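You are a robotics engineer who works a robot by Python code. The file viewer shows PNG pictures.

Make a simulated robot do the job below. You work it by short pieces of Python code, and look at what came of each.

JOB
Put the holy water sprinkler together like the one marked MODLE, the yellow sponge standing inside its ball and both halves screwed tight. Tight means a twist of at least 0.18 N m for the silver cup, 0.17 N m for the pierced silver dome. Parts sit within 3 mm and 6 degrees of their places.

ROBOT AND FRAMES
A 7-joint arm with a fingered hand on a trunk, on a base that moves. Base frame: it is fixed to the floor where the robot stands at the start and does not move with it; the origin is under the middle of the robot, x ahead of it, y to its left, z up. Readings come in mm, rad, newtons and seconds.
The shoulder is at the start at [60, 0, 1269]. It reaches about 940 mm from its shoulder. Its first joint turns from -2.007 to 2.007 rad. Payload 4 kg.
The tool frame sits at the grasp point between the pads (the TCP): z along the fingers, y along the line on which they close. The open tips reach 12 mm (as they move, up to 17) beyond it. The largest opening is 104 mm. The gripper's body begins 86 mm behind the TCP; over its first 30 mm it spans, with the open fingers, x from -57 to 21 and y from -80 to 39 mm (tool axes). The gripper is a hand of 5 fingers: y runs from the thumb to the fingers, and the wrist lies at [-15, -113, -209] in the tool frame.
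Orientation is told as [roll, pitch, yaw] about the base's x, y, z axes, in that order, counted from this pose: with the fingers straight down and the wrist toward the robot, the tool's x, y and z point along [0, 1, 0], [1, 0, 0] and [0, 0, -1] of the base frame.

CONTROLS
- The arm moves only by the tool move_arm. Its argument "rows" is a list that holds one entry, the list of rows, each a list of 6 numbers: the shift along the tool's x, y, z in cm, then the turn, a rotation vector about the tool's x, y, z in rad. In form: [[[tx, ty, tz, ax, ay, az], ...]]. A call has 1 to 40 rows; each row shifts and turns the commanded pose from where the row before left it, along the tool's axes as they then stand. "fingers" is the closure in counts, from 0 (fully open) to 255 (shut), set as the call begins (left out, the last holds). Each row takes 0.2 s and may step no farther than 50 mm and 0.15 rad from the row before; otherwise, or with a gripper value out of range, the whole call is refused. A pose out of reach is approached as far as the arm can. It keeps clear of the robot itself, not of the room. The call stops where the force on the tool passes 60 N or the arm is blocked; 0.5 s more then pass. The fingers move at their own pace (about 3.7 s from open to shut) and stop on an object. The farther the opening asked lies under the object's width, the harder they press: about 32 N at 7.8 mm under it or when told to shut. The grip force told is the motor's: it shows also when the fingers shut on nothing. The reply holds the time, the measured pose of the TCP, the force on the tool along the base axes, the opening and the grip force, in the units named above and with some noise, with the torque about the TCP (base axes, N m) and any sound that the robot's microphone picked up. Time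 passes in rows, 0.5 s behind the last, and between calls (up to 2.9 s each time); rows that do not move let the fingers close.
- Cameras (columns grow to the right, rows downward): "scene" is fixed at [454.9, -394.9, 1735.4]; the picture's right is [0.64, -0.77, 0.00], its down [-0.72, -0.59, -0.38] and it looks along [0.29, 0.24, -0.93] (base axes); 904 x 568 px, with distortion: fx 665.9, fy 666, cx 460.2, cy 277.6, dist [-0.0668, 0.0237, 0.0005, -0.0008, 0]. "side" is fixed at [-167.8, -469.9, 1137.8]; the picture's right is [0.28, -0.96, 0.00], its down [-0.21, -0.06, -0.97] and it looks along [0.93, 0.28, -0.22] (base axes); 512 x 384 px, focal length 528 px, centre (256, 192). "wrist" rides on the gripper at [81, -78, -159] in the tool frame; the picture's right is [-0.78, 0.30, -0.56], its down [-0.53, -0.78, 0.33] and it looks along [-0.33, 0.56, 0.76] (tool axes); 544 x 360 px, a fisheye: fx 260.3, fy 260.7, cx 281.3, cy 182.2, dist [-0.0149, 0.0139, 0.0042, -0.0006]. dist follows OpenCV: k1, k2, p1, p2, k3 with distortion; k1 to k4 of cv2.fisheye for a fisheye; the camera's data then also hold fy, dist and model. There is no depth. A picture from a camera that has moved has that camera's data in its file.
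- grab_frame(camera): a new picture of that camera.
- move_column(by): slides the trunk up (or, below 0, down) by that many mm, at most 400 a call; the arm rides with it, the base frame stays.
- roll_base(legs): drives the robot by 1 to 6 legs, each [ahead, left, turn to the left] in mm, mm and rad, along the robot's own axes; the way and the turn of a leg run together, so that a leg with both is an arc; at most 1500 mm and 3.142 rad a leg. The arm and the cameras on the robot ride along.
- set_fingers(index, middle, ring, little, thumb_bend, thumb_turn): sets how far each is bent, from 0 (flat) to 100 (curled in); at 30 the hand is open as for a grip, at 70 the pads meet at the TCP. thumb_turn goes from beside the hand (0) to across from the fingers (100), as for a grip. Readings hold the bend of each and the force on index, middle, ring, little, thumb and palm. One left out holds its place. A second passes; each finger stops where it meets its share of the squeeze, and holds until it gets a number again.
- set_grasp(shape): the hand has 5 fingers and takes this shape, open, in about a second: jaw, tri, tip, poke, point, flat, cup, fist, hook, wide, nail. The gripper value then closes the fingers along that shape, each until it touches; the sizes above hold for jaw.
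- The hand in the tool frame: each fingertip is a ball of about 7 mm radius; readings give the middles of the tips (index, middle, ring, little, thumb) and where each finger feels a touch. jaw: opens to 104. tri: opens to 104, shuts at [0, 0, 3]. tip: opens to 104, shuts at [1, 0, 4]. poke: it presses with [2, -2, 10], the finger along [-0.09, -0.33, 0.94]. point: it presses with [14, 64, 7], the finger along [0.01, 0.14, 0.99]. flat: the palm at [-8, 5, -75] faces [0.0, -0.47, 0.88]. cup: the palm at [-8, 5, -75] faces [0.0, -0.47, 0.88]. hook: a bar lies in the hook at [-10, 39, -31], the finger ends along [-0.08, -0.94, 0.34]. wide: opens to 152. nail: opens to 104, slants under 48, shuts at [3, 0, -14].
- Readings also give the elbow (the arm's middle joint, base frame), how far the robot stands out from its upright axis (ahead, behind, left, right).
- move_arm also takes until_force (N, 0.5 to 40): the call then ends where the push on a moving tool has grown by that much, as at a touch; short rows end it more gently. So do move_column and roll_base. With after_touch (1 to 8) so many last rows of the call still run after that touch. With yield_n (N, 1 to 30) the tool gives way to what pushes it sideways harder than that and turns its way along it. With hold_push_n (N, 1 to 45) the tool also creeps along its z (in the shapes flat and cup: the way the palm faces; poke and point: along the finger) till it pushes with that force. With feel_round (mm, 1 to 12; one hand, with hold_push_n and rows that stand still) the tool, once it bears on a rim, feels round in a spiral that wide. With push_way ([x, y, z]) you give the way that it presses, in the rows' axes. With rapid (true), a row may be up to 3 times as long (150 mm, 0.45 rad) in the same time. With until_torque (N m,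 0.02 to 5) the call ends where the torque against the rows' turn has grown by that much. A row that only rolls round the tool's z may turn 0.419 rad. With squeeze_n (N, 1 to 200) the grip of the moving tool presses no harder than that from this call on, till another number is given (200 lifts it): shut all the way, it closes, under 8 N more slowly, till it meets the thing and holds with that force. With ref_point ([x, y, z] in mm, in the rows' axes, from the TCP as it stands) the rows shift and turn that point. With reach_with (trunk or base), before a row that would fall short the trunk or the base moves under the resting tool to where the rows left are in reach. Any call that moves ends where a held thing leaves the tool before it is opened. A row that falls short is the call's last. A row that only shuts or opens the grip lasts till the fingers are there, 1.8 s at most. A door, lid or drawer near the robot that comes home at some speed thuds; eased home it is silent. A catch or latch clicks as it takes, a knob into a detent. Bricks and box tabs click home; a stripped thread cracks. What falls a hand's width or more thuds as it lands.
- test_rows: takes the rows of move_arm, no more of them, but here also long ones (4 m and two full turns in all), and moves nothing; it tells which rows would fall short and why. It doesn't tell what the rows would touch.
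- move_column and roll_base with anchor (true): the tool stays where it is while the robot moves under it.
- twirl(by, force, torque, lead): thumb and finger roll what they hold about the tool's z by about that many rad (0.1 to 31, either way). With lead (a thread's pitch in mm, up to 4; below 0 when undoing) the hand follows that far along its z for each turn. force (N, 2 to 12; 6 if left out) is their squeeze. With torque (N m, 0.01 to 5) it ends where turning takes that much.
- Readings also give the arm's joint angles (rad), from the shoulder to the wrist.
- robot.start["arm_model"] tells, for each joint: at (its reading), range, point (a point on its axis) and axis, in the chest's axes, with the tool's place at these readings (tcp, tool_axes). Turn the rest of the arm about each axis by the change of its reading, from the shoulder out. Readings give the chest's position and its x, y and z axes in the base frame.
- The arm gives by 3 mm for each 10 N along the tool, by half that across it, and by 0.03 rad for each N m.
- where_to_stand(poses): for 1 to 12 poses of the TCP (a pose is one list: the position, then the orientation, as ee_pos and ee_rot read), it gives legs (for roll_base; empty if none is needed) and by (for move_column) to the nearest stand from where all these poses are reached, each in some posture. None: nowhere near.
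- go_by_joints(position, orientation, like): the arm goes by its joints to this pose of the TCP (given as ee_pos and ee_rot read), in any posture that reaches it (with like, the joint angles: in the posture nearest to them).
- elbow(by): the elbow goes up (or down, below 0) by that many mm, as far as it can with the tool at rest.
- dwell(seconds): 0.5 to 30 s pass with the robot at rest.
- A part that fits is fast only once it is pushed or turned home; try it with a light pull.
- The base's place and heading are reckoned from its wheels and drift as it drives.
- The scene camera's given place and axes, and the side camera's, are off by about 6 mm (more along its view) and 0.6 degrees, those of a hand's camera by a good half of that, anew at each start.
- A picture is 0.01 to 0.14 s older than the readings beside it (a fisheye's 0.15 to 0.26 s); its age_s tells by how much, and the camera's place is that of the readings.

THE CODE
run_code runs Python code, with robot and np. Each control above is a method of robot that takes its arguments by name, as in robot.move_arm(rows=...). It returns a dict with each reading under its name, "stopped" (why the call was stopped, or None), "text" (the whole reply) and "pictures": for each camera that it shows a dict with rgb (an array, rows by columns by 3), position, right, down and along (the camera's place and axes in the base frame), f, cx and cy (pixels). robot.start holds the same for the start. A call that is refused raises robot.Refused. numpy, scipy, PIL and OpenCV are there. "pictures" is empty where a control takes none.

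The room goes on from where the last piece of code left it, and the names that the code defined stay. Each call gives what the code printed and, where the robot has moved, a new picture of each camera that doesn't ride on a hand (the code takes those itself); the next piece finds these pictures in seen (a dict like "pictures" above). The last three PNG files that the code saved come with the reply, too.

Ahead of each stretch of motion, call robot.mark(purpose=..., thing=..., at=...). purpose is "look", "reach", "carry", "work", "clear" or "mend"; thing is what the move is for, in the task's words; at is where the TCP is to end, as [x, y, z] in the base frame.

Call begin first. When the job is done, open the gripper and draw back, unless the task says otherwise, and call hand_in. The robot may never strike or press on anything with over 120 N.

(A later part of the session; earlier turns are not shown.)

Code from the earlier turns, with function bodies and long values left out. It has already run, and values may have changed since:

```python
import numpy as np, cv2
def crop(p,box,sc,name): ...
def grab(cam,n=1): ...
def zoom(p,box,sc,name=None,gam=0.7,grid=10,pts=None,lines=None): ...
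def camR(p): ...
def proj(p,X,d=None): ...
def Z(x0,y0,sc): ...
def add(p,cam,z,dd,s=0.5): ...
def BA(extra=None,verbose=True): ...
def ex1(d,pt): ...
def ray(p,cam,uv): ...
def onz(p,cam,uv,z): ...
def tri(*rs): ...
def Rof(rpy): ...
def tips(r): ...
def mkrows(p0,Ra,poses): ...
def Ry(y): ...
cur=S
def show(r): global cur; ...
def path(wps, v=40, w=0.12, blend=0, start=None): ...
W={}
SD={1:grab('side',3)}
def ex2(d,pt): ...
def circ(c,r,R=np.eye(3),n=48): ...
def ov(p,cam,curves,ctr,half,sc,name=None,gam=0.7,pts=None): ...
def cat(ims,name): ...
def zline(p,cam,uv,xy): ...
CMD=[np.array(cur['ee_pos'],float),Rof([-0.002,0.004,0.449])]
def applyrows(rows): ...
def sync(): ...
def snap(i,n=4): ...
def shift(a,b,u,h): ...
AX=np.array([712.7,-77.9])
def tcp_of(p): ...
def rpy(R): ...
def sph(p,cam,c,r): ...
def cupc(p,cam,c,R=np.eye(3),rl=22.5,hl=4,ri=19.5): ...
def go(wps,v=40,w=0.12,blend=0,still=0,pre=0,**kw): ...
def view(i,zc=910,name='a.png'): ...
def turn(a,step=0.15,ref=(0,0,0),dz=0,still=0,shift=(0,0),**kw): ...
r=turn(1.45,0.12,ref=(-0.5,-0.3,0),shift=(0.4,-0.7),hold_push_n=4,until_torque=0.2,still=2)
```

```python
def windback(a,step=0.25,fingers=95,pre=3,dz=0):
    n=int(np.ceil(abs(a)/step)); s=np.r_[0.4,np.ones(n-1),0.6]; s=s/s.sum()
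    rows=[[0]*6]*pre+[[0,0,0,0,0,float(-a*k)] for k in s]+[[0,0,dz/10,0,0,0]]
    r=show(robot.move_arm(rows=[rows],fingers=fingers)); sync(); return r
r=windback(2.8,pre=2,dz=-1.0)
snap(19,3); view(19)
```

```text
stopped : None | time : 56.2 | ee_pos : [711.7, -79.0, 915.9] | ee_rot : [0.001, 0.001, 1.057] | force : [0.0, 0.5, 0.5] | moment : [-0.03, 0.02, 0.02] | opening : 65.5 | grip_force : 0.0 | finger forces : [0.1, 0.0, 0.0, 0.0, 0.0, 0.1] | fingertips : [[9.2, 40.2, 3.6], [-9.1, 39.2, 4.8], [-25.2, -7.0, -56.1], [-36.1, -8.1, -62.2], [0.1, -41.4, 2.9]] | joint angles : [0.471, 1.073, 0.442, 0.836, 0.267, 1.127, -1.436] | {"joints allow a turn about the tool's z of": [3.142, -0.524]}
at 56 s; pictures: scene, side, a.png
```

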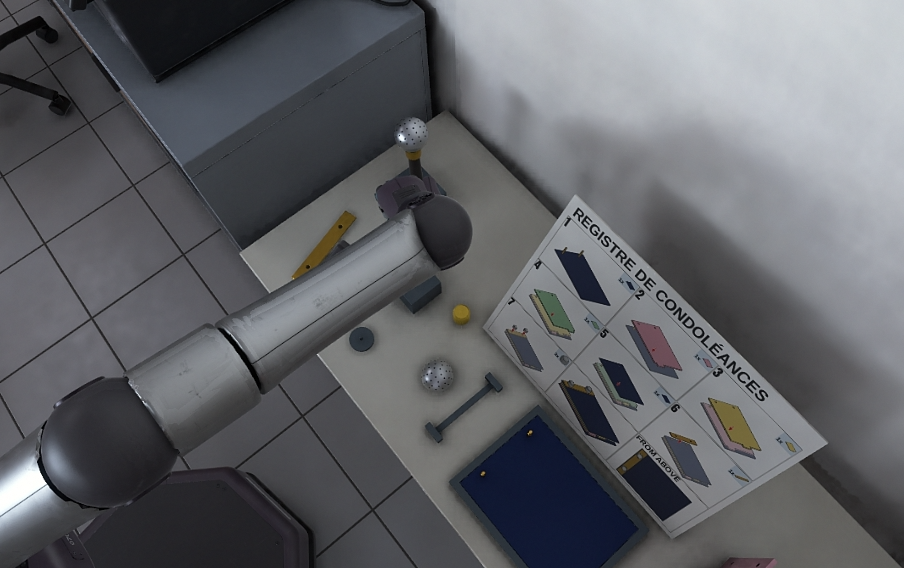

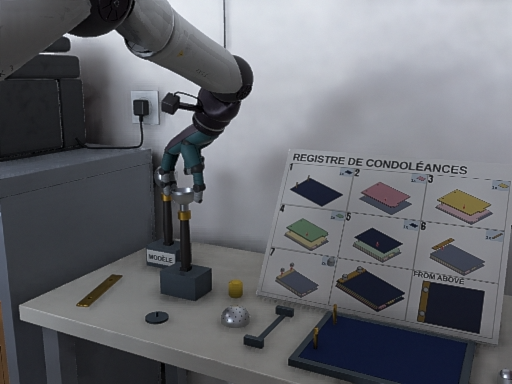

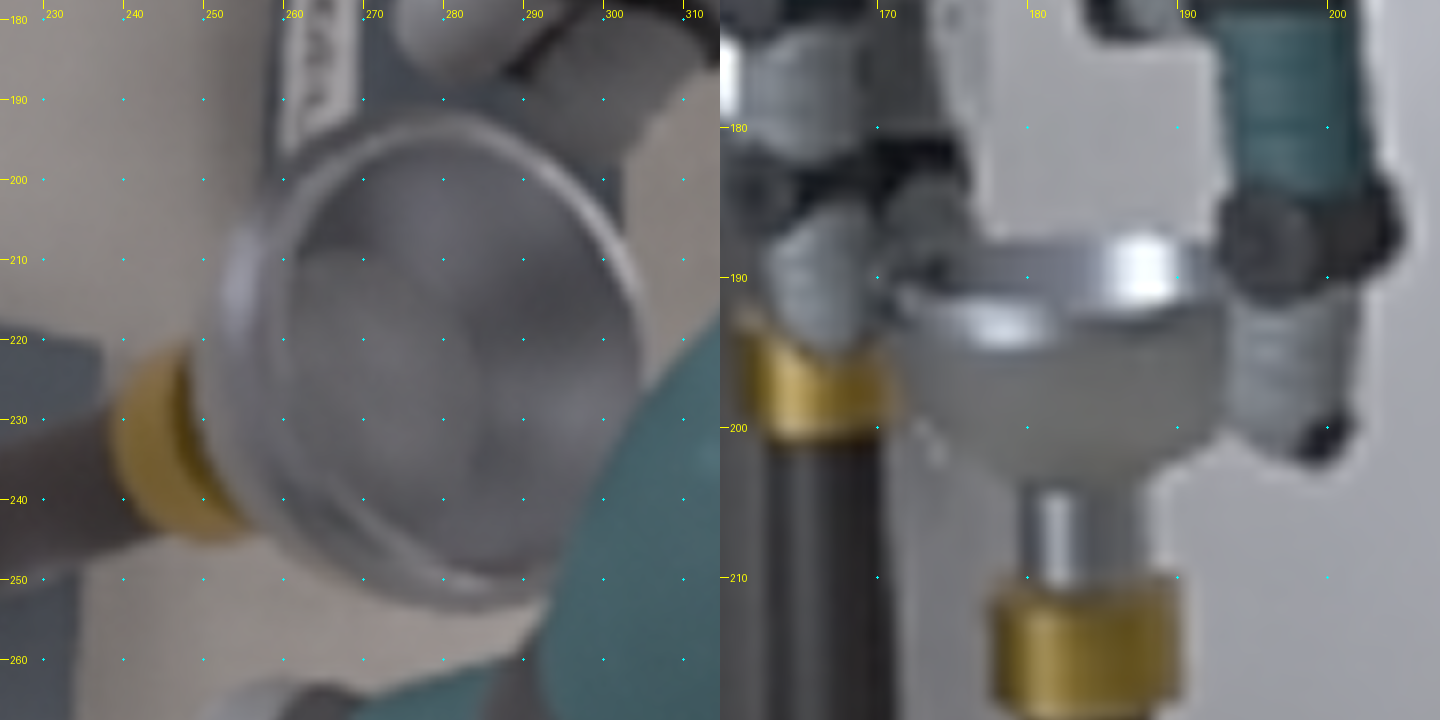

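```python
r=go([(CMD[0]+[0.2,1.6,1.2],CMD[1])],still=2,fingers=255,squeeze_n=16)
snap(20,2); view(20,name='b.png')
if r['grip_force']>10 and np.linalg.norm(r['force'])<8:
    r=turn(2.8,0.12,ref=(-0.5,-0.3,0),hold_push_n=3,until_torque=0.2,still=2)
    print(r['text'])
    snap(21,3); view(21)
```

```text
stopped : None | time : 57.4 | ee_pos : [713.2, -75.7, 917.1] | ee_rot : [0.003, 0.003, 1.056] | force : [1.0, -0.5, 0.4] | moment : [-0.02, 0.0, -0.01] | opening : 41.7 | grip_force : 5.6 | finger forces : [1.0, 1.1, 0.0, 0.0, 1.9, 0.1] | fingertips : [[9.4, 26.4, 3.7], [-8.5, 26.6, 4.8], [-25.2, -7.0, -56.1], [-36.1, -8.1, -62.2], [0.4, -32.4, 2.8]] | joint angles : [0.469, 1.072, 0.442, 0.836, 0.267, 1.126, -1.431] | {'mean force': [0.09, 0.1, 0.11], 'touch': [[9.5, 19.6, 2.1], [-6.1, 21.4, 2.1], None, None, [1.0, -24.3, 2.3]], "joints allow a turn about the tool's z of": [3.142, -0.524]}

cmd [711.9 -77.4 917.1]
at 57 s; pictures: scene, side, b.png
```

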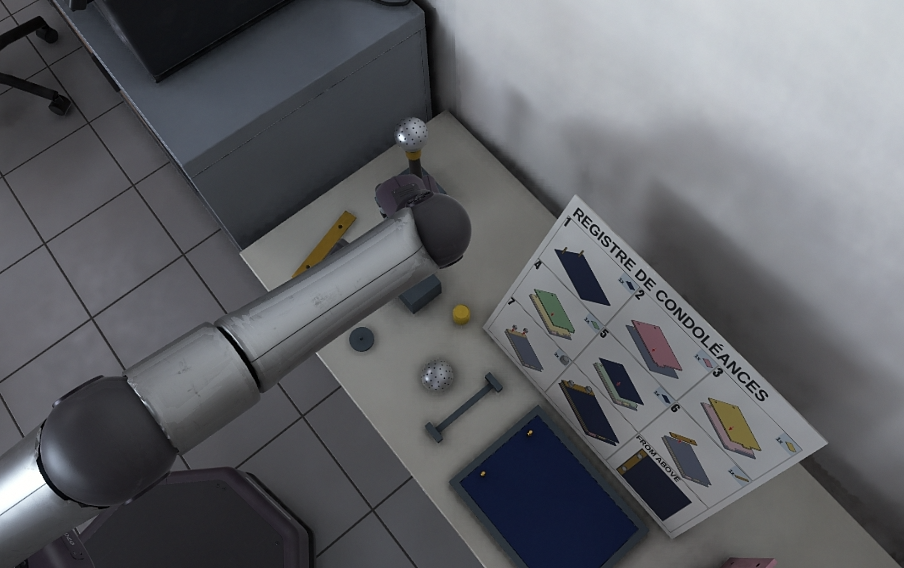

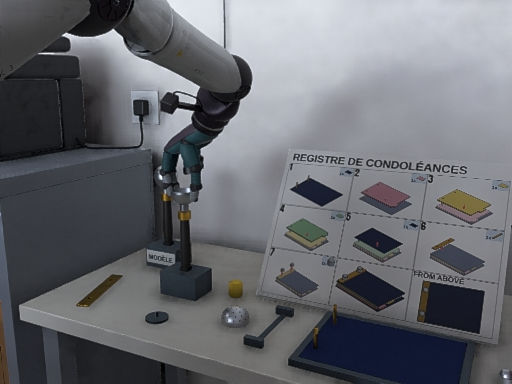

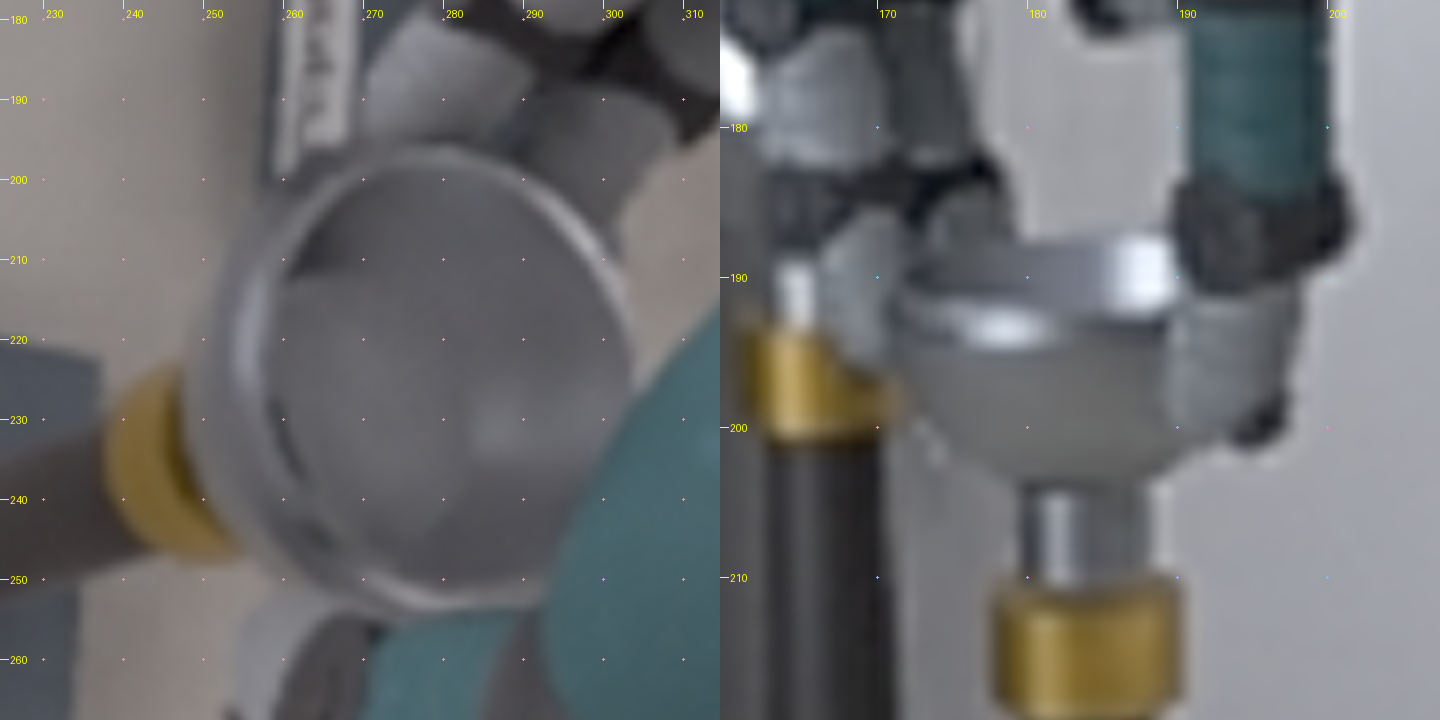

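```python
r=turn(2.8,0.12,ref=(-0.3,-0.3,0),hold_push_n=3,until_torque=0.2,still=2)
snap(21,3); view(21)
```

```text
stopped : None | time : 62.9 | ee_pos : [713.8, -77.6, 916.2] | ee_rot : [0.009, -0.005, -1.75] | force : [0.1, -1.0, 3.7] | moment : [-0.03, -0.02, 0.04] | opening : 38.3 | grip_force : 16.3 | finger forces : [8.3, 7.1, 0.0, 0.0, 15.3, 0.1] | fingertips : [[8.9, 25.1, 4.2], [-8.9, 25.2, 4.4], [-25.6, -4.8, -65.6], [-37.1, -5.7, -70.5], [0.6, -29.2, 3.1]] | joint angles : [-0.349, 1.285, -1.044, 0.675, 0.33, 1.471, 1.59] | {'mean force': [-0.64, -0.35, 2.99], 'touch': [[8.3, 21.2, 2.6], [-7.0, 20.8, 3.5], None, None, [0.2, -23.7, 1.8]], "joints allow a turn about the tool's z of": [0.175, -3.316]}
at 63 s; pictures: scene, side, a.png
```

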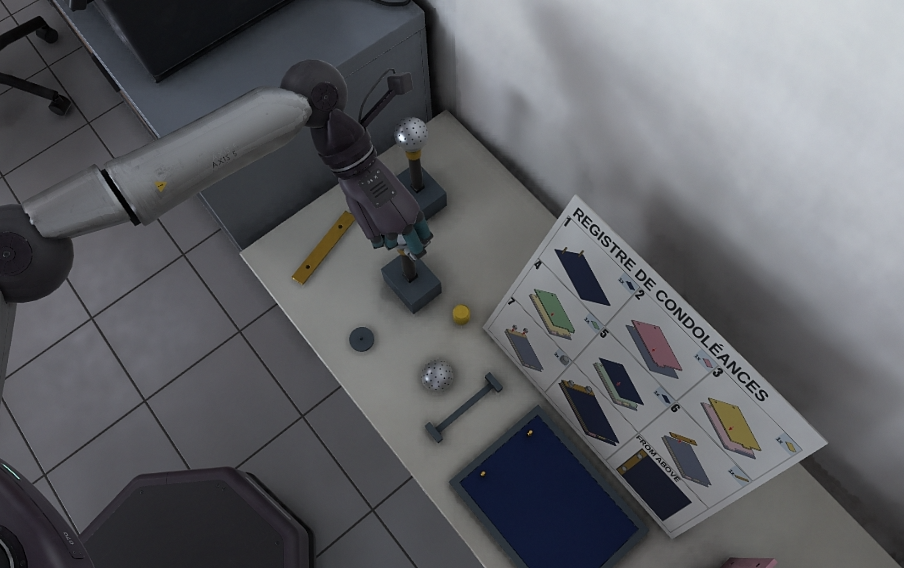

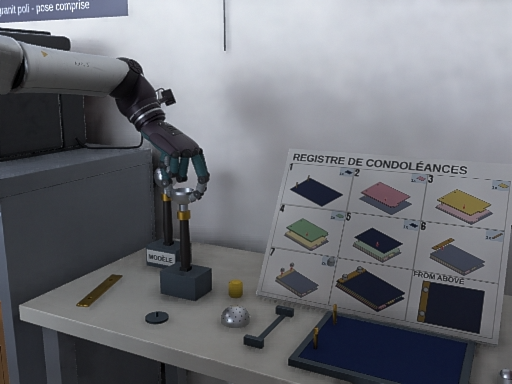

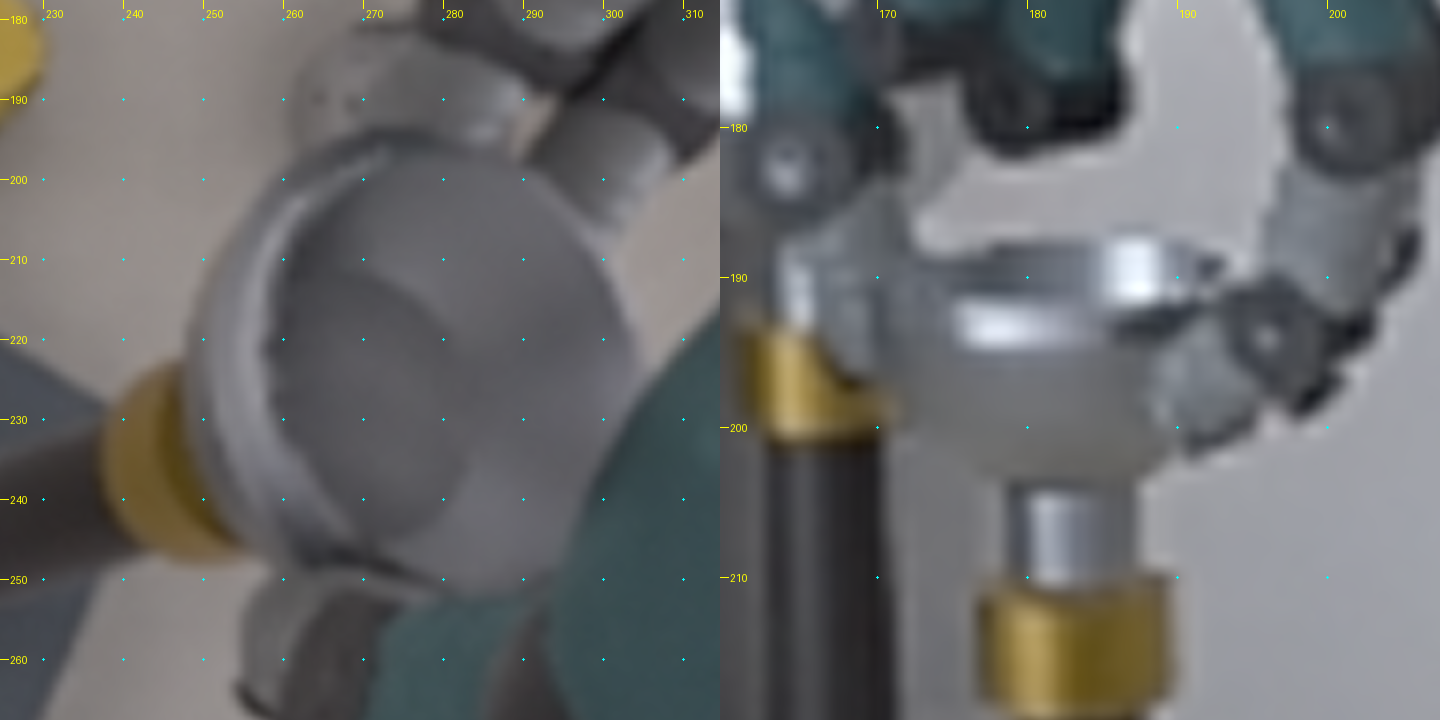

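```python
def prof(p,x0,x1,y0,y1): return p['f32'][y0:y1,x0:x1+1].mean(1)
for i in [14,17,18,19,20,21]:
    a=SD[i]['f32']; 
    print(i,'R-B',(a[206:223,181:186,0]-a[206:223,181:186,2]).mean(1).round(0))
for i in [17,18,21]:
    a=SD[i]['f32'].mean(2); print(i,a[199:207,175:178].mean(1).round(0),a[199:207,188:190].mean(1).round(0),a[185:190,180:184].mean(1).round(0),a[216:223,181:186].mean(1).round(0))
cat([zoom(SD[i],(168,180,200,280),9,grid=0) for i in [14,17,18,19,21]],'a.png')
```

```text
14 R-B [-8. -9. -8. -3.  9. 26. 46. 62. 70. 72. 72. 72. 69. 56. 33. 11.  1.]
17 R-B [-14. -15. -15. -13.  -5.  12.  36.  57.  68.  70.  70.  70.  65.  52.  30.  10.   1.]
18 R-B [-14. -14. -15. -13.  -6.  12.  36.  59.  70.  72.  72.  71.  67.  53.  30.  10.   1.]
19 R-B [ -9. -10. -10.  -8.   0.  17.  38.  55.  64.  67.  68.  69.  66.  53.  29.   9.   0.]
20 R-B [ -9. -10. -10.  -8.  -0.  17.  40.  60.  71.  75.  76.  75.  72.  57.  32.  10.   0.]
21 R-B [-15. -16. -16. -13.  -2.  20.  44.  60.  66.  67.  68.  67.  63.  48.  24.   6.  -0.]
17 [64. 70. 71. 71. 82. 89. 89. 88.] [ 78.  78.  77.  74.  94. 138. 136. 135.] [124. 124. 112.  78.  77.] [68. 65. 65. 69. 40. 25. 28.]
18 [74. 74. 76. 79. 84. 86. 86. 86.] [ 72.  72.  72.  73. 101. 136. 132. 130.] [135. 136. 129.  83.  80.] [69. 66. 65. 69. 39. 25. 27.]
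21 [76. 75. 78. 80. 81. 86. 86. 85.] [ 90.  78.  72.  72.  98. 136. 131. 130.] [136. 137. 133.  80.  77.] [63. 61. 62. 68. 30. 27. 29.]
at 63 s; pictures: a.png
```

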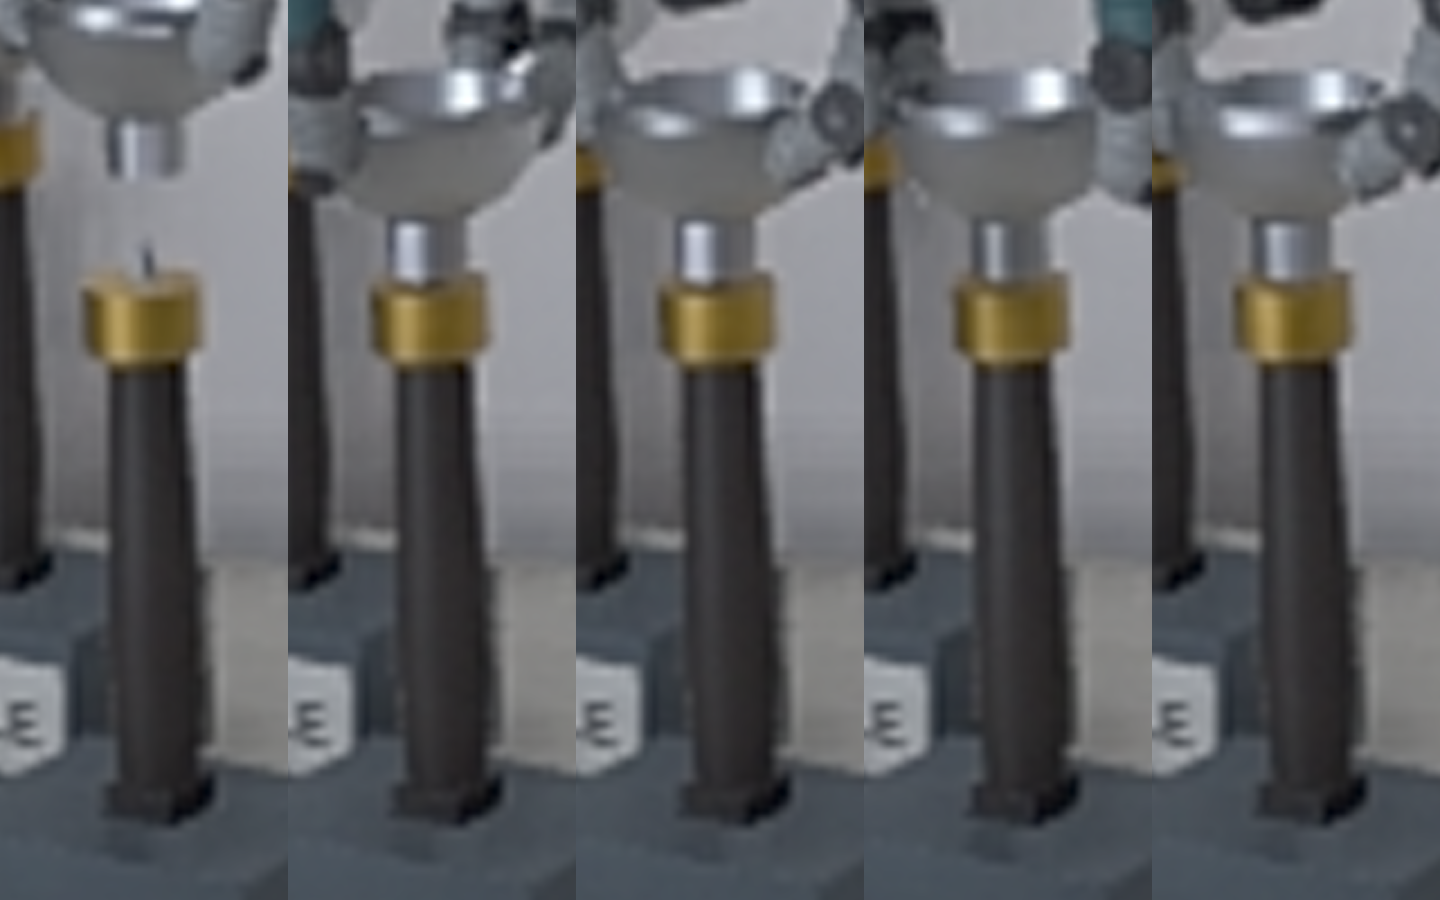

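```python
r=windback(2.8,pre=2,dz=-1.5)
snap(22,2); view(22,name='b.png')
d=np.array([712.8,-77.0,917.0])-np.array(cur['ee_pos']); print('off',d)
```

```text
stopped : None | time : 67.3 | ee_pos : [711.8, -78.8, 914.9] | ee_rot : [-0.004, 0.004, 1.058] | force : [0.2, 0.3, 0.0] | moment : [-0.02, -0.05, 0.01] | opening : 65.6 | grip_force : 0.0 | finger forces : [0.0, 0.0, 0.1, 0.1, 0.0, 0.1] | fingertips : [[7.8, 39.9, 4.1], [-8.4, 39.8, 4.0], [-24.8, -6.8, -55.6], [-36.5, -8.1, -61.9], [-0.5, -41.1, 3.1]] | joint angles : [0.49, 1.082, 0.496, 0.841, 0.211, 1.114, -1.419] | {"joints allow a turn about the tool's z of": [3.142, -0.524]}

off [1.  1.8 2.1]
at 67 s; pictures: scene, side, b.png
```

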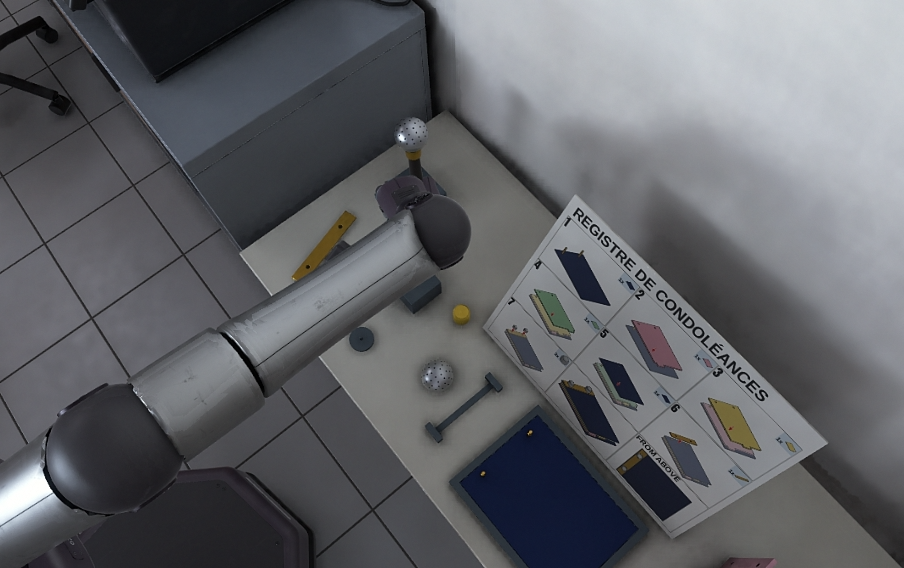

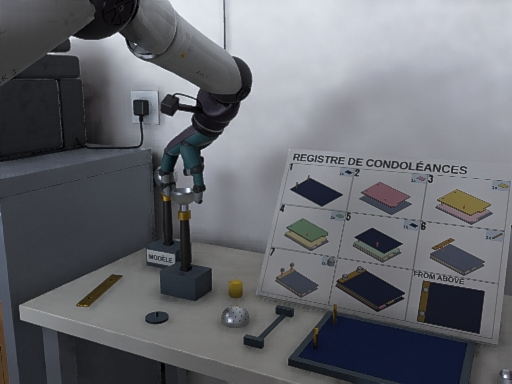

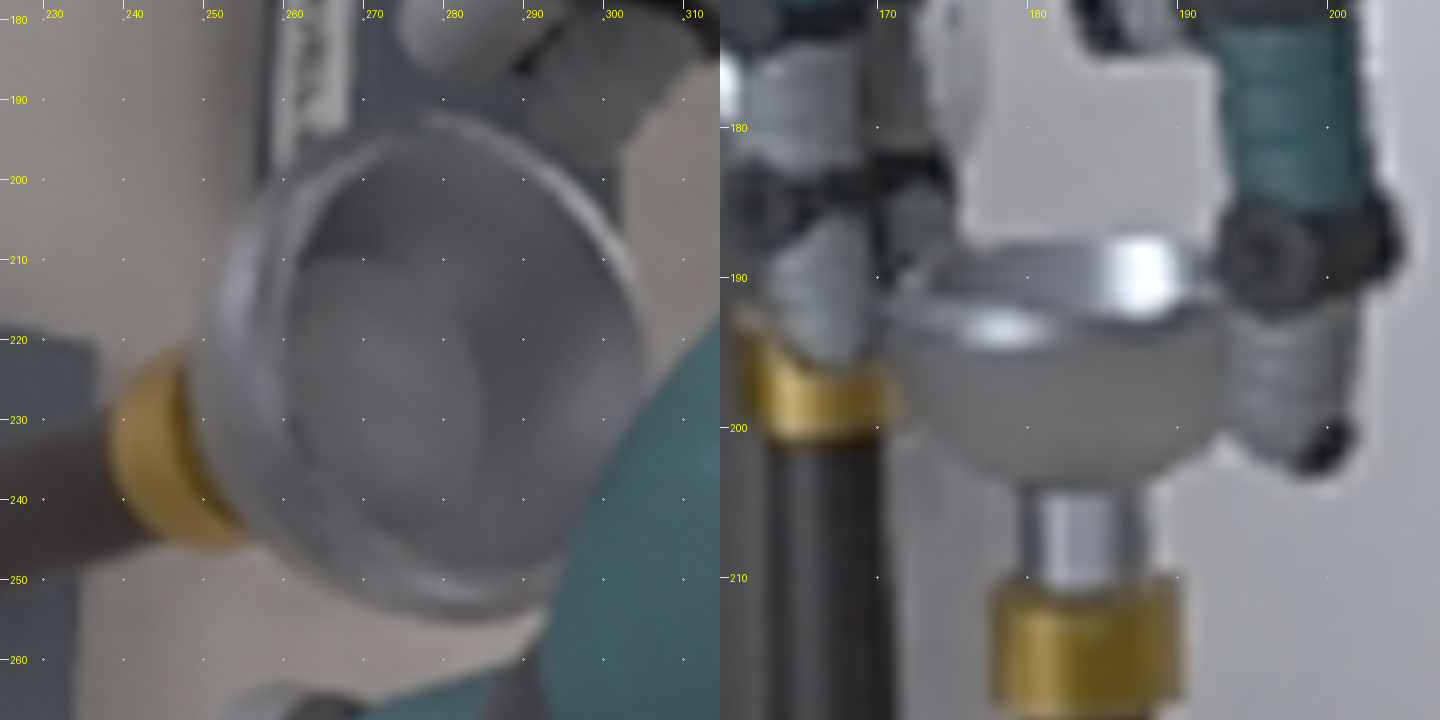

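```python
r=go([(CMD[0]+[0.0,0.8,2.0],CMD[1])],still=4,fingers=255,squeeze_n=16)
if r['grip_force']>10 and np.linalg.norm(r['force'])<8:
    r=turn(2.8,0.1,ref=(-0.3,-0.3,0),hold_push_n=3,until_torque=0.2,still=2)
    print(r['text'])
snap(23,3); view(23)
```

```text
stopped : None | time : 68.8 | ee_pos : [714.0, -77.9, 916.3] | ee_rot : [-0.002, 0.006, 1.056] | force : [-1.0, -0.4, -0.3] | moment : [0.02, -0.02, -0.02] | opening : 40.6 | grip_force : 16.6 | finger forces : [5.4, 6.3, 0.0, 0.1, 11.8, 0.1] | fingertips : [[9.3, 26.4, 4.0], [-8.1, 27.2, 3.9], [-25.8, -7.3, -57.9], [-35.3, -8.0, -63.9], [0.0, -28.5, 2.9]] | joint angles : [0.487, 1.08, 0.494, 0.838, 0.211, 1.117, -1.412] | {'mean force': [0.25, -0.22, 0.05], 'touch': [[7.5, 22.0, 2.3], [-8.2, 22.0, 2.9], None, None, [-1.1, -22.6, 2.5]], "joints allow a turn about the tool's z of": [3.142, -0.524]}

cmd [711.8 -78.  916.9]
stopped : None | time : 75.1 | ee_pos : [713.6, -78.3, 915.7] | ee_rot : [0.003, -0.005, -1.742] | force : [-0.4, 0.1, 3.2] | moment : [0.06, 0.0, 0.01] | opening : 38.7 | grip_force : 16.2 | finger forces : [7.4, 8.8, 0.1, 0.0, 14.8, 0.1] | fingertips : [[9.1, 25.5, 4.1], [-8.1, 25.4, 4.0], [-24.9, -4.5, -65.0], [-37.3, -5.6, -71.2], [0.4, -29.7, 2.9]] | joint angles : [-0.34, 1.274, -1.007, 0.674, 0.295, 1.468, 1.593] | {'mean force': [-0.79, 0.22, 3.3], 'touch': [[6.8, 21.0, 3.5], [-7.8, 21.5, 3.2], None, None, [-1.3, -23.8, 1.9]], "joints allow a turn about the tool's z of": [0.175, -3.316]}

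time: 75.1
ee_pos: [713.6, -78.3, 915.7]
ee_rot: [0.003, -0.005, -1.742]
force: [-0.4, 0.1, 3.2]
mean force: [-0.79, 0.22, 3.3]
moment: [0.06, 0.0, 0.01]
opening: 38.7
grip_force: 16.2
shape: tri
bend: [56.0, 56.0, 100.0, 100.0, 55.0, 100.0]
finger forces: [7.4, 8.8, 0.1, 0.0, 14.8, 0.1]
fingertips: [[9.1, 25.5, 4.1], [-8.1, 25.4, 4.0], [-24.9, -4.5, -65.0], [-37.3, -5.6, -71.2], [0.4, -29.7, 2.9]]
touch: [[6.8, 21.0, 3.5], [-7.8, 21.5, 3.2], -, -, [-1.3, -23.8, 1.9]]
joint angles: [-0.34, 1.274, -1.007, 0.674, 0.295, 1.468, 1.593]
elbow: [375.3, 111.3, 1156.8]
joints allow a turn about the tool's z of: [0.175, -3.316]
trunk travel left (down, up): [-635.0, 355.0]
robot x, y, heading: [-0.7, -2.1, 0.001]
stands out: [765.0, 276.0, 276.0, 276.0]
chest position: [1.8, 0.7, 1054.8]
chest axes: [[1.0, 0.0001, -0.0021], [-0.0001, 1.0, -0.001], [0.0021, 0.001, 1.0]]
at 75 s; pictures: scene, side, a.png
```

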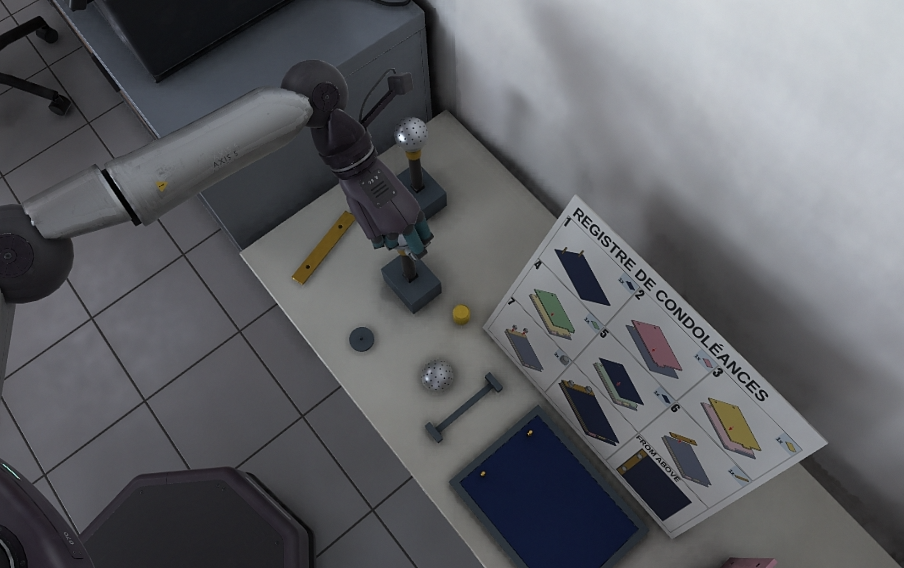

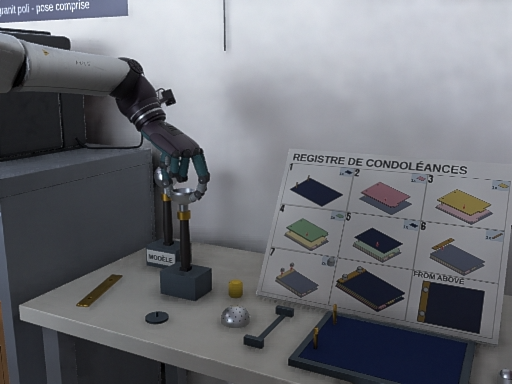

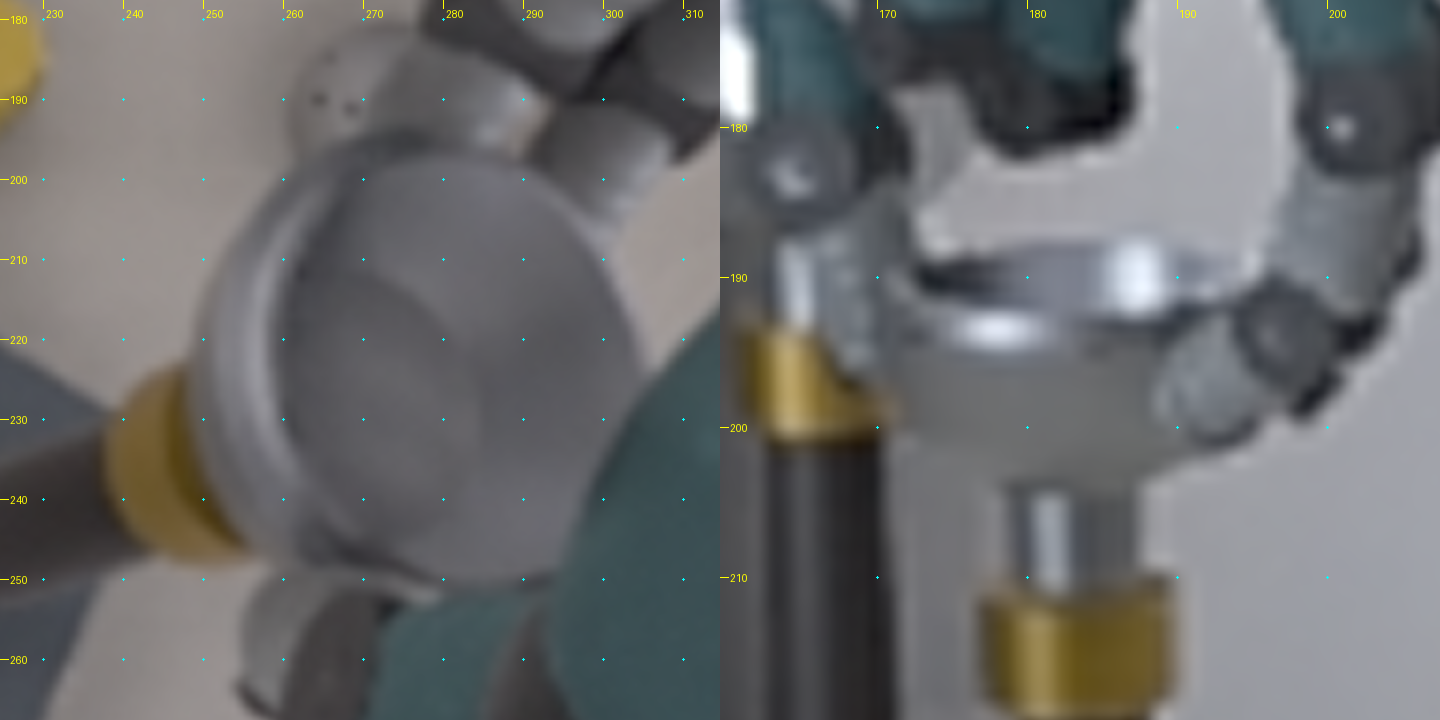

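```python
def windback(a,step=0.25,fingers=95,pre=2,shift=(0,0,0)):
    n=int(np.ceil(abs(a)/step)); s=np.r_[0.4,np.ones(n-1),0.6]; s=s/s.sum()
    d=CMD[1].T@np.array(shift,float)/10
    rows=[[0]*6]*pre+[[0,0,0,0,0,float(-a*k)] for k in s]+[[0]*6]
    rows[pre]=[float(v) for v in d]+rows[pre][3:]
    r=show(robot.move_arm(rows=[rows],fingers=fingers)); sync(); return r
r=windback(2.8,pre=1,shift=(-0.3,1.0,3.2))
print('off',np.array([712.8,-77.3,916.5])-np.array(cur['ee_pos']))
if np.linalg.norm(np.array([712.8,-77.3,916.5])-np.array(cur['ee_pos']))<3:
    r=go([],still=2,fingers=255,squeeze_n=16)
    if r['grip_force']>5 and np.linalg.norm(r['force'])<8:
        r=turn(2.8,0.1,ref=(-0.3,-0.3,0),hold_push_n=3,until_torque=0.2,still=2)
        print(r['text'])
snap(24,3); view(24)
```

```text
stopped : None | time : 79.5 | ee_pos : [713.7, -77.1, 917.5] | ee_rot : [-0.003, 0.002, 1.056] | force : [0.2, -0.1, -0.7] | moment : [0.0, -0.01, -0.04] | opening : 64.9 | grip_force : 0.1 | finger forces : [0.0, 0.0, 0.0, 0.1, 0.1, 0.0] | fingertips : [[9.0, 39.2, 4.0], [-9.0, 40.6, 4.1], [-25.2, -7.6, -56.2], [-37.3, -8.5, -61.9], [0.3, -40.7, 2.9]] | joint angles : [0.497, 1.084, 0.52, 0.841, 0.188, 1.114, -1.405] | {"joints allow a turn about the tool's z of": [3.142, -0.524]}

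off [-0.9 -0.2 -1. ]
stopped : None | time : 81.7 | ee_pos : [712.7, -78.1, 915.8] | ee_rot : [-0.003, 0.001, 1.056] | force : [-0.7, -0.4, -0.4] | moment : [-0.01, 0.0, -0.01] | opening : 38.1 | grip_force : 16.0 | finger forces : [8.2, 7.4, 0.0, 0.1, 15.3, 0.0] | fingertips : [[9.8, 25.2, 4.0], [-9.4, 25.5, 3.5], [-24.4, -7.3, -63.2], [-35.6, -6.9, -69.2], [0.8, -28.9, 3.4]] | joint angles : [0.497, 1.084, 0.518, 0.843, 0.188, 1.112, -1.403] | {'mean force': [0.12, 0.09, 0.08], 'touch': [[7.6, 21.6, 4.0], [-7.0, 20.3, 3.1], None, None, [1.1, -23.9, 2.6]], "joints allow a turn about the tool's z of": [3.142, -0.524]}

cmd [713.7 -77.1 917.5]
stopped : None | time : 88.1 | ee_pos : [715.0, -77.2, 914.8] | ee_rot : [-0.001, -0.004, -1.748] | force : [-0.8, 0.5, 2.8] | moment : [0.01, 0.01, 0.03] | opening : 37.8 | grip_force : 16.2 | finger forces : [8.7, 7.6, 0.0, 0.0, 15.8, 0.1] | fingertips : [[9.8, 25.2, 4.0], [-9.4, 25.5, 3.5], [-24.5, -4.1, -65.3], [-36.7, -5.7, -69.8], [0.8, -28.9, 3.4]] | joint angles : [-0.333, 1.274, -0.993, 0.665, 0.281, 1.475, 1.599] | {'mean force': [-0.82, -0.04, 2.91], 'touch': [[7.9, 20.7, 2.9], [-6.8, 21.2, 2.3], None, None, [1.5, -23.9, 2.5]], "joints allow a turn about the tool's z of": [0.175, -3.316]}

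time: 88.1
ee_pos: [715.0, -77.2, 914.8]
ee_rot: [-0.001, -0.004, -1.748]
force: [-0.8, 0.5, 2.8]
mean force: [-0.82, -0.04, 2.91]
moment: [0.01, 0.01, 0.03]
opening: 37.8
grip_force: 16.2
shape: tri
bend: [56.0, 56.0, 100.0, 100.0, 55.0, 100.0]
finger forces: [8.7, 7.6, 0.0, 0.0, 15.8, 0.1]
fingertips: [[9.8, 25.2, 4.0], [-9.4, 25.5, 3.5], [-24.5, -4.1, -65.3], [-36.7, -5.7, -69.8], [0.8, -28.9, 3.4]]
touch: [[7.9, 20.7, 2.9], [-6.8, 21.2, 2.3], -, -, [1.5, -23.9, 2.5]]
joint angles: [-0.333, 1.274, -0.993, 0.665, 0.281, 1.475, 1.599]
elbow: [378.8, 109.5, 1158.8]
joints allow a turn about the tool's z of: [0.175, -3.316]
trunk travel left (down, up): [-635.0, 355.0]
robot x, y, heading: [-0.7, -2.1, 0.001]
stands out: [766.0, 276.0, 276.0, 276.0]
chest position: [2.3, 0.7, 1054.2]
chest axes: [[1.0, 0.0001, -0.0021], [-0.0001, 1.0, -0.001], [0.0021, 0.001, 1.0]]
at 88 s; pictures: scene, side, a.png
```

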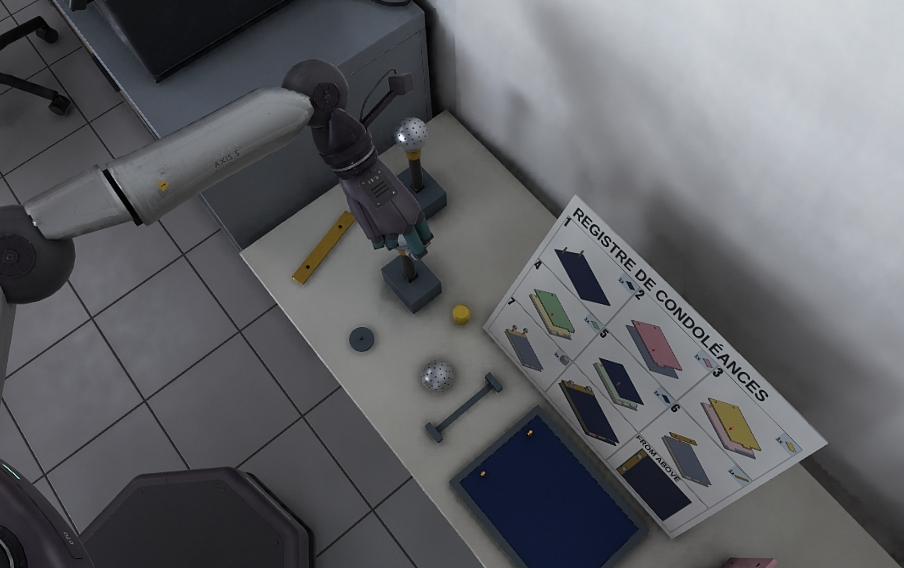

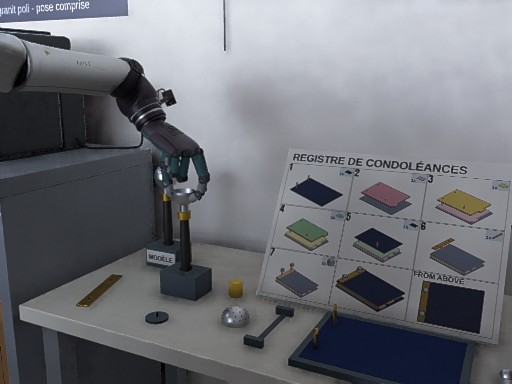

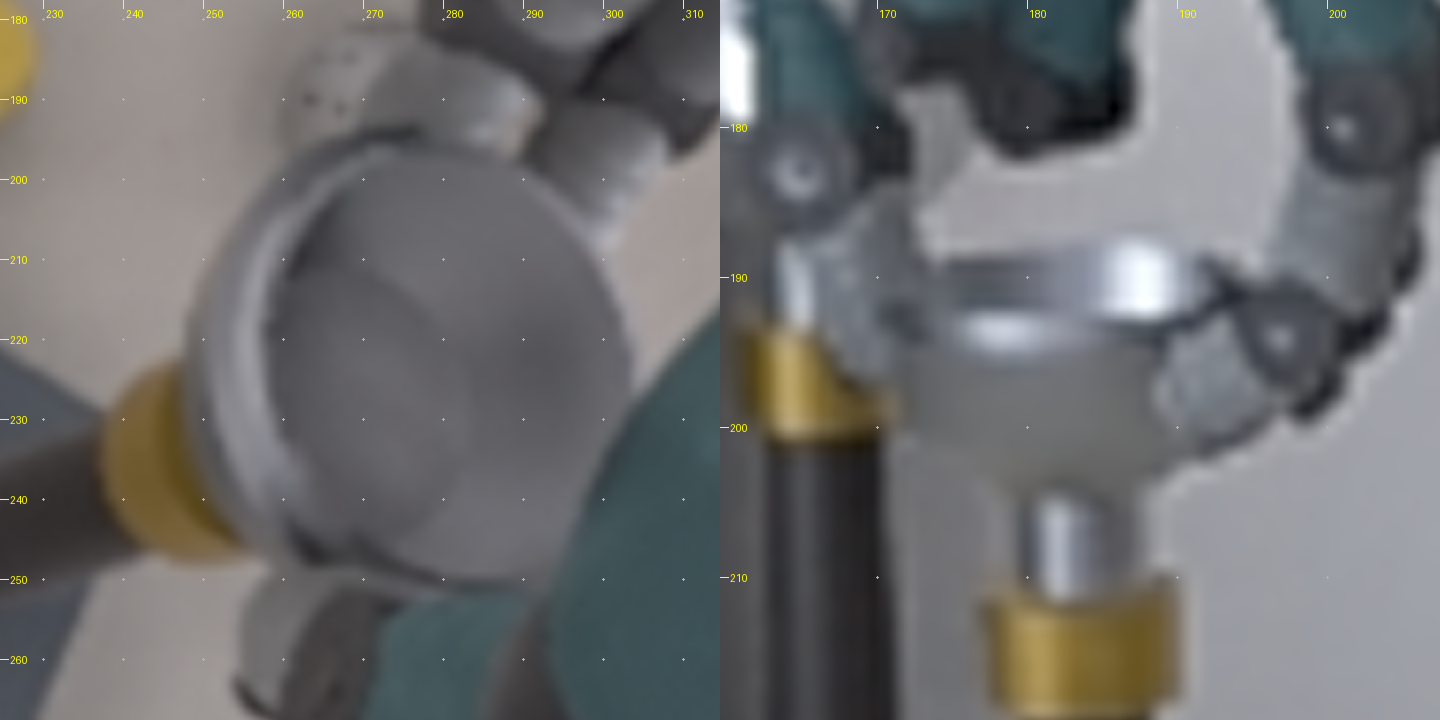

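```python
def stroke(home,shift,step=0.1,tq=0.2,sq=16,push=3,ref=(-0.3,-0.3,0),a=2.8,op=95):
    back=1.056-cur['ee_rot'][2]
    r=windback(back,pre=1,shift=shift,fingers=op)
    d=np.array(home)-np.array(cur['ee_pos']); print('off',d)
    if np.linalg.norm(d)<3.2:
        r=go([],still=1,fingers=255,squeeze_n=sq)
        if r['grip_force']>5 and np.linalg.norm(r['force'])<8:
            r=turn(a,step,ref=ref,hold_push_n=push,until_torque=tq,still=1)
    return r
r=stroke([712.8,-77.3,916.3],(-0.5,1.0,3.0))
print(r['text'])
snap(25,3); view(25)
```

```text
stopped : None | time : 92.3 | ee_pos : [713.4, -77.5, 915.5] | ee_rot : [0.002, 0.002, 1.057] | force : [0.5, -0.6, -0.1] | moment : [0.04, -0.01, 0.03] | opening : 65.4 | grip_force : 0.1 | finger forces : [0.0, 0.0, 0.0, 0.0, 0.0, 0.0] | fingertips : [[9.6, 38.8, 4.0], [-7.7, 39.8, 3.7], [-24.6, -6.8, -55.9], [-36.8, -7.9, -62.3], [-0.2, -41.4, 2.0]] | joint angles : [0.517, 1.1, 0.572, 0.834, 0.134, 1.117, -1.384] | {"joints allow a turn about the tool's z of": [3.142, -0.524]}

off [-0.6  0.2  0.8]
stopped : None | time : 94.3 | ee_pos : [713.2, -77.4, 915.0] | ee_rot : [0.004, 0.001, 1.057] | force : [-0.5, -0.1, -0.4] | moment : [-0.03, 0.0, 0.06] | opening : 37.6 | grip_force : 15.6 | finger forces : [6.7, 7.9, 0.1, 0.1, 14.6, 0.1] | fingertips : [[9.1, 24.3, 4.1], [-8.4, 26.3, 4.0], [-24.6, -6.4, -61.6], [-36.6, -7.2, -67.2], [-0.2, -28.2, 2.6]] | joint angles : [0.515, 1.1, 0.571, 0.836, 0.134, 1.117, -1.382] | {'mean force': [0.01, -0.1, 0.07], 'touch': [[7.1, 20.6, 2.8], [-9.4, 20.9, 3.1], None, None, [-0.1, -24.4, 2.3]], "joints allow a turn about the tool's z of": [3.142, -0.524]}

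cmd [713.4 -77.5 915.5]
stopped : None | time : 100.9 | ee_pos : [714.8, -77.6, 914.7] | ee_rot : [0.004, -0.005, -1.747] | force : [0.9, -0.4, 3.7] | moment : [0.03, 0.0, 0.02] | opening : 36.7 | grip_force : 15.9 | finger forces : [7.3, 8.3, 0.1, 0.0, 14.9, 0.0] | fingertips : [[9.1, 24.3, 4.1], [-9.3, 24.9, 4.1], [-25.1, -5.2, -64.3], [-36.7, -5.8, -70.1], [-0.2, -28.2, 2.6]] | joint angles : [-0.332, 1.264, -0.962, 0.675, 0.251, 1.463, 1.609] | {'touch': [[7.2, 20.8, 2.8], [-8.6, 20.9, 3.1], None, None, [-0.1, -23.8, 2.1]], "joints allow a turn about the tool's z of": [0.349, -3.316]}

time: 100.9
ee_pos: [714.8, -77.6, 914.7]
ee_rot: [0.004, -0.005, -1.747]
force: [0.9, -0.4, 3.7]
moment: [0.03, 0.0, 0.02]
opening: 36.7
grip_force: 15.9
shape: tri
bend: [56.0, 56.0, 100.0, 100.0, 55.0, 100.0]
finger forces: [7.3, 8.3, 0.1, 0.0, 14.9, 0.0]
fingertips: [[9.1, 24.3, 4.1], [-9.3, 24.9, 4.1], [-25.1, -5.2, -64.3], [-36.7, -5.8, -70.1], [-0.2, -28.2, 2.6]]
touch: [[7.2, 20.8, 2.8], [-8.6, 20.9, 3.1], -, -, [-0.1, -23.8, 2.1]]
joint angles: [-0.332, 1.264, -0.962, 0.675, 0.251, 1.463, 1.609]
elbow: [376.3, 109.7, 1158.5]
joints allow a turn about the tool's z of: [0.349, -3.316]
trunk travel left (down, up): [-635.0, 355.0]
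robot x, y, heading: [-0.7, -2.1, 0.001]
stands out: [764.0, 276.0, 276.0, 276.0]
chest position: [2.5, 1.0, 1055.2]
chest axes: [[1.0, 0.0, -0.0021], [-0.0001, 1.0, -0.0009], [0.0021, 0.0009, 1.0]]
at 101 s; pictures: scene, side, a.png
```

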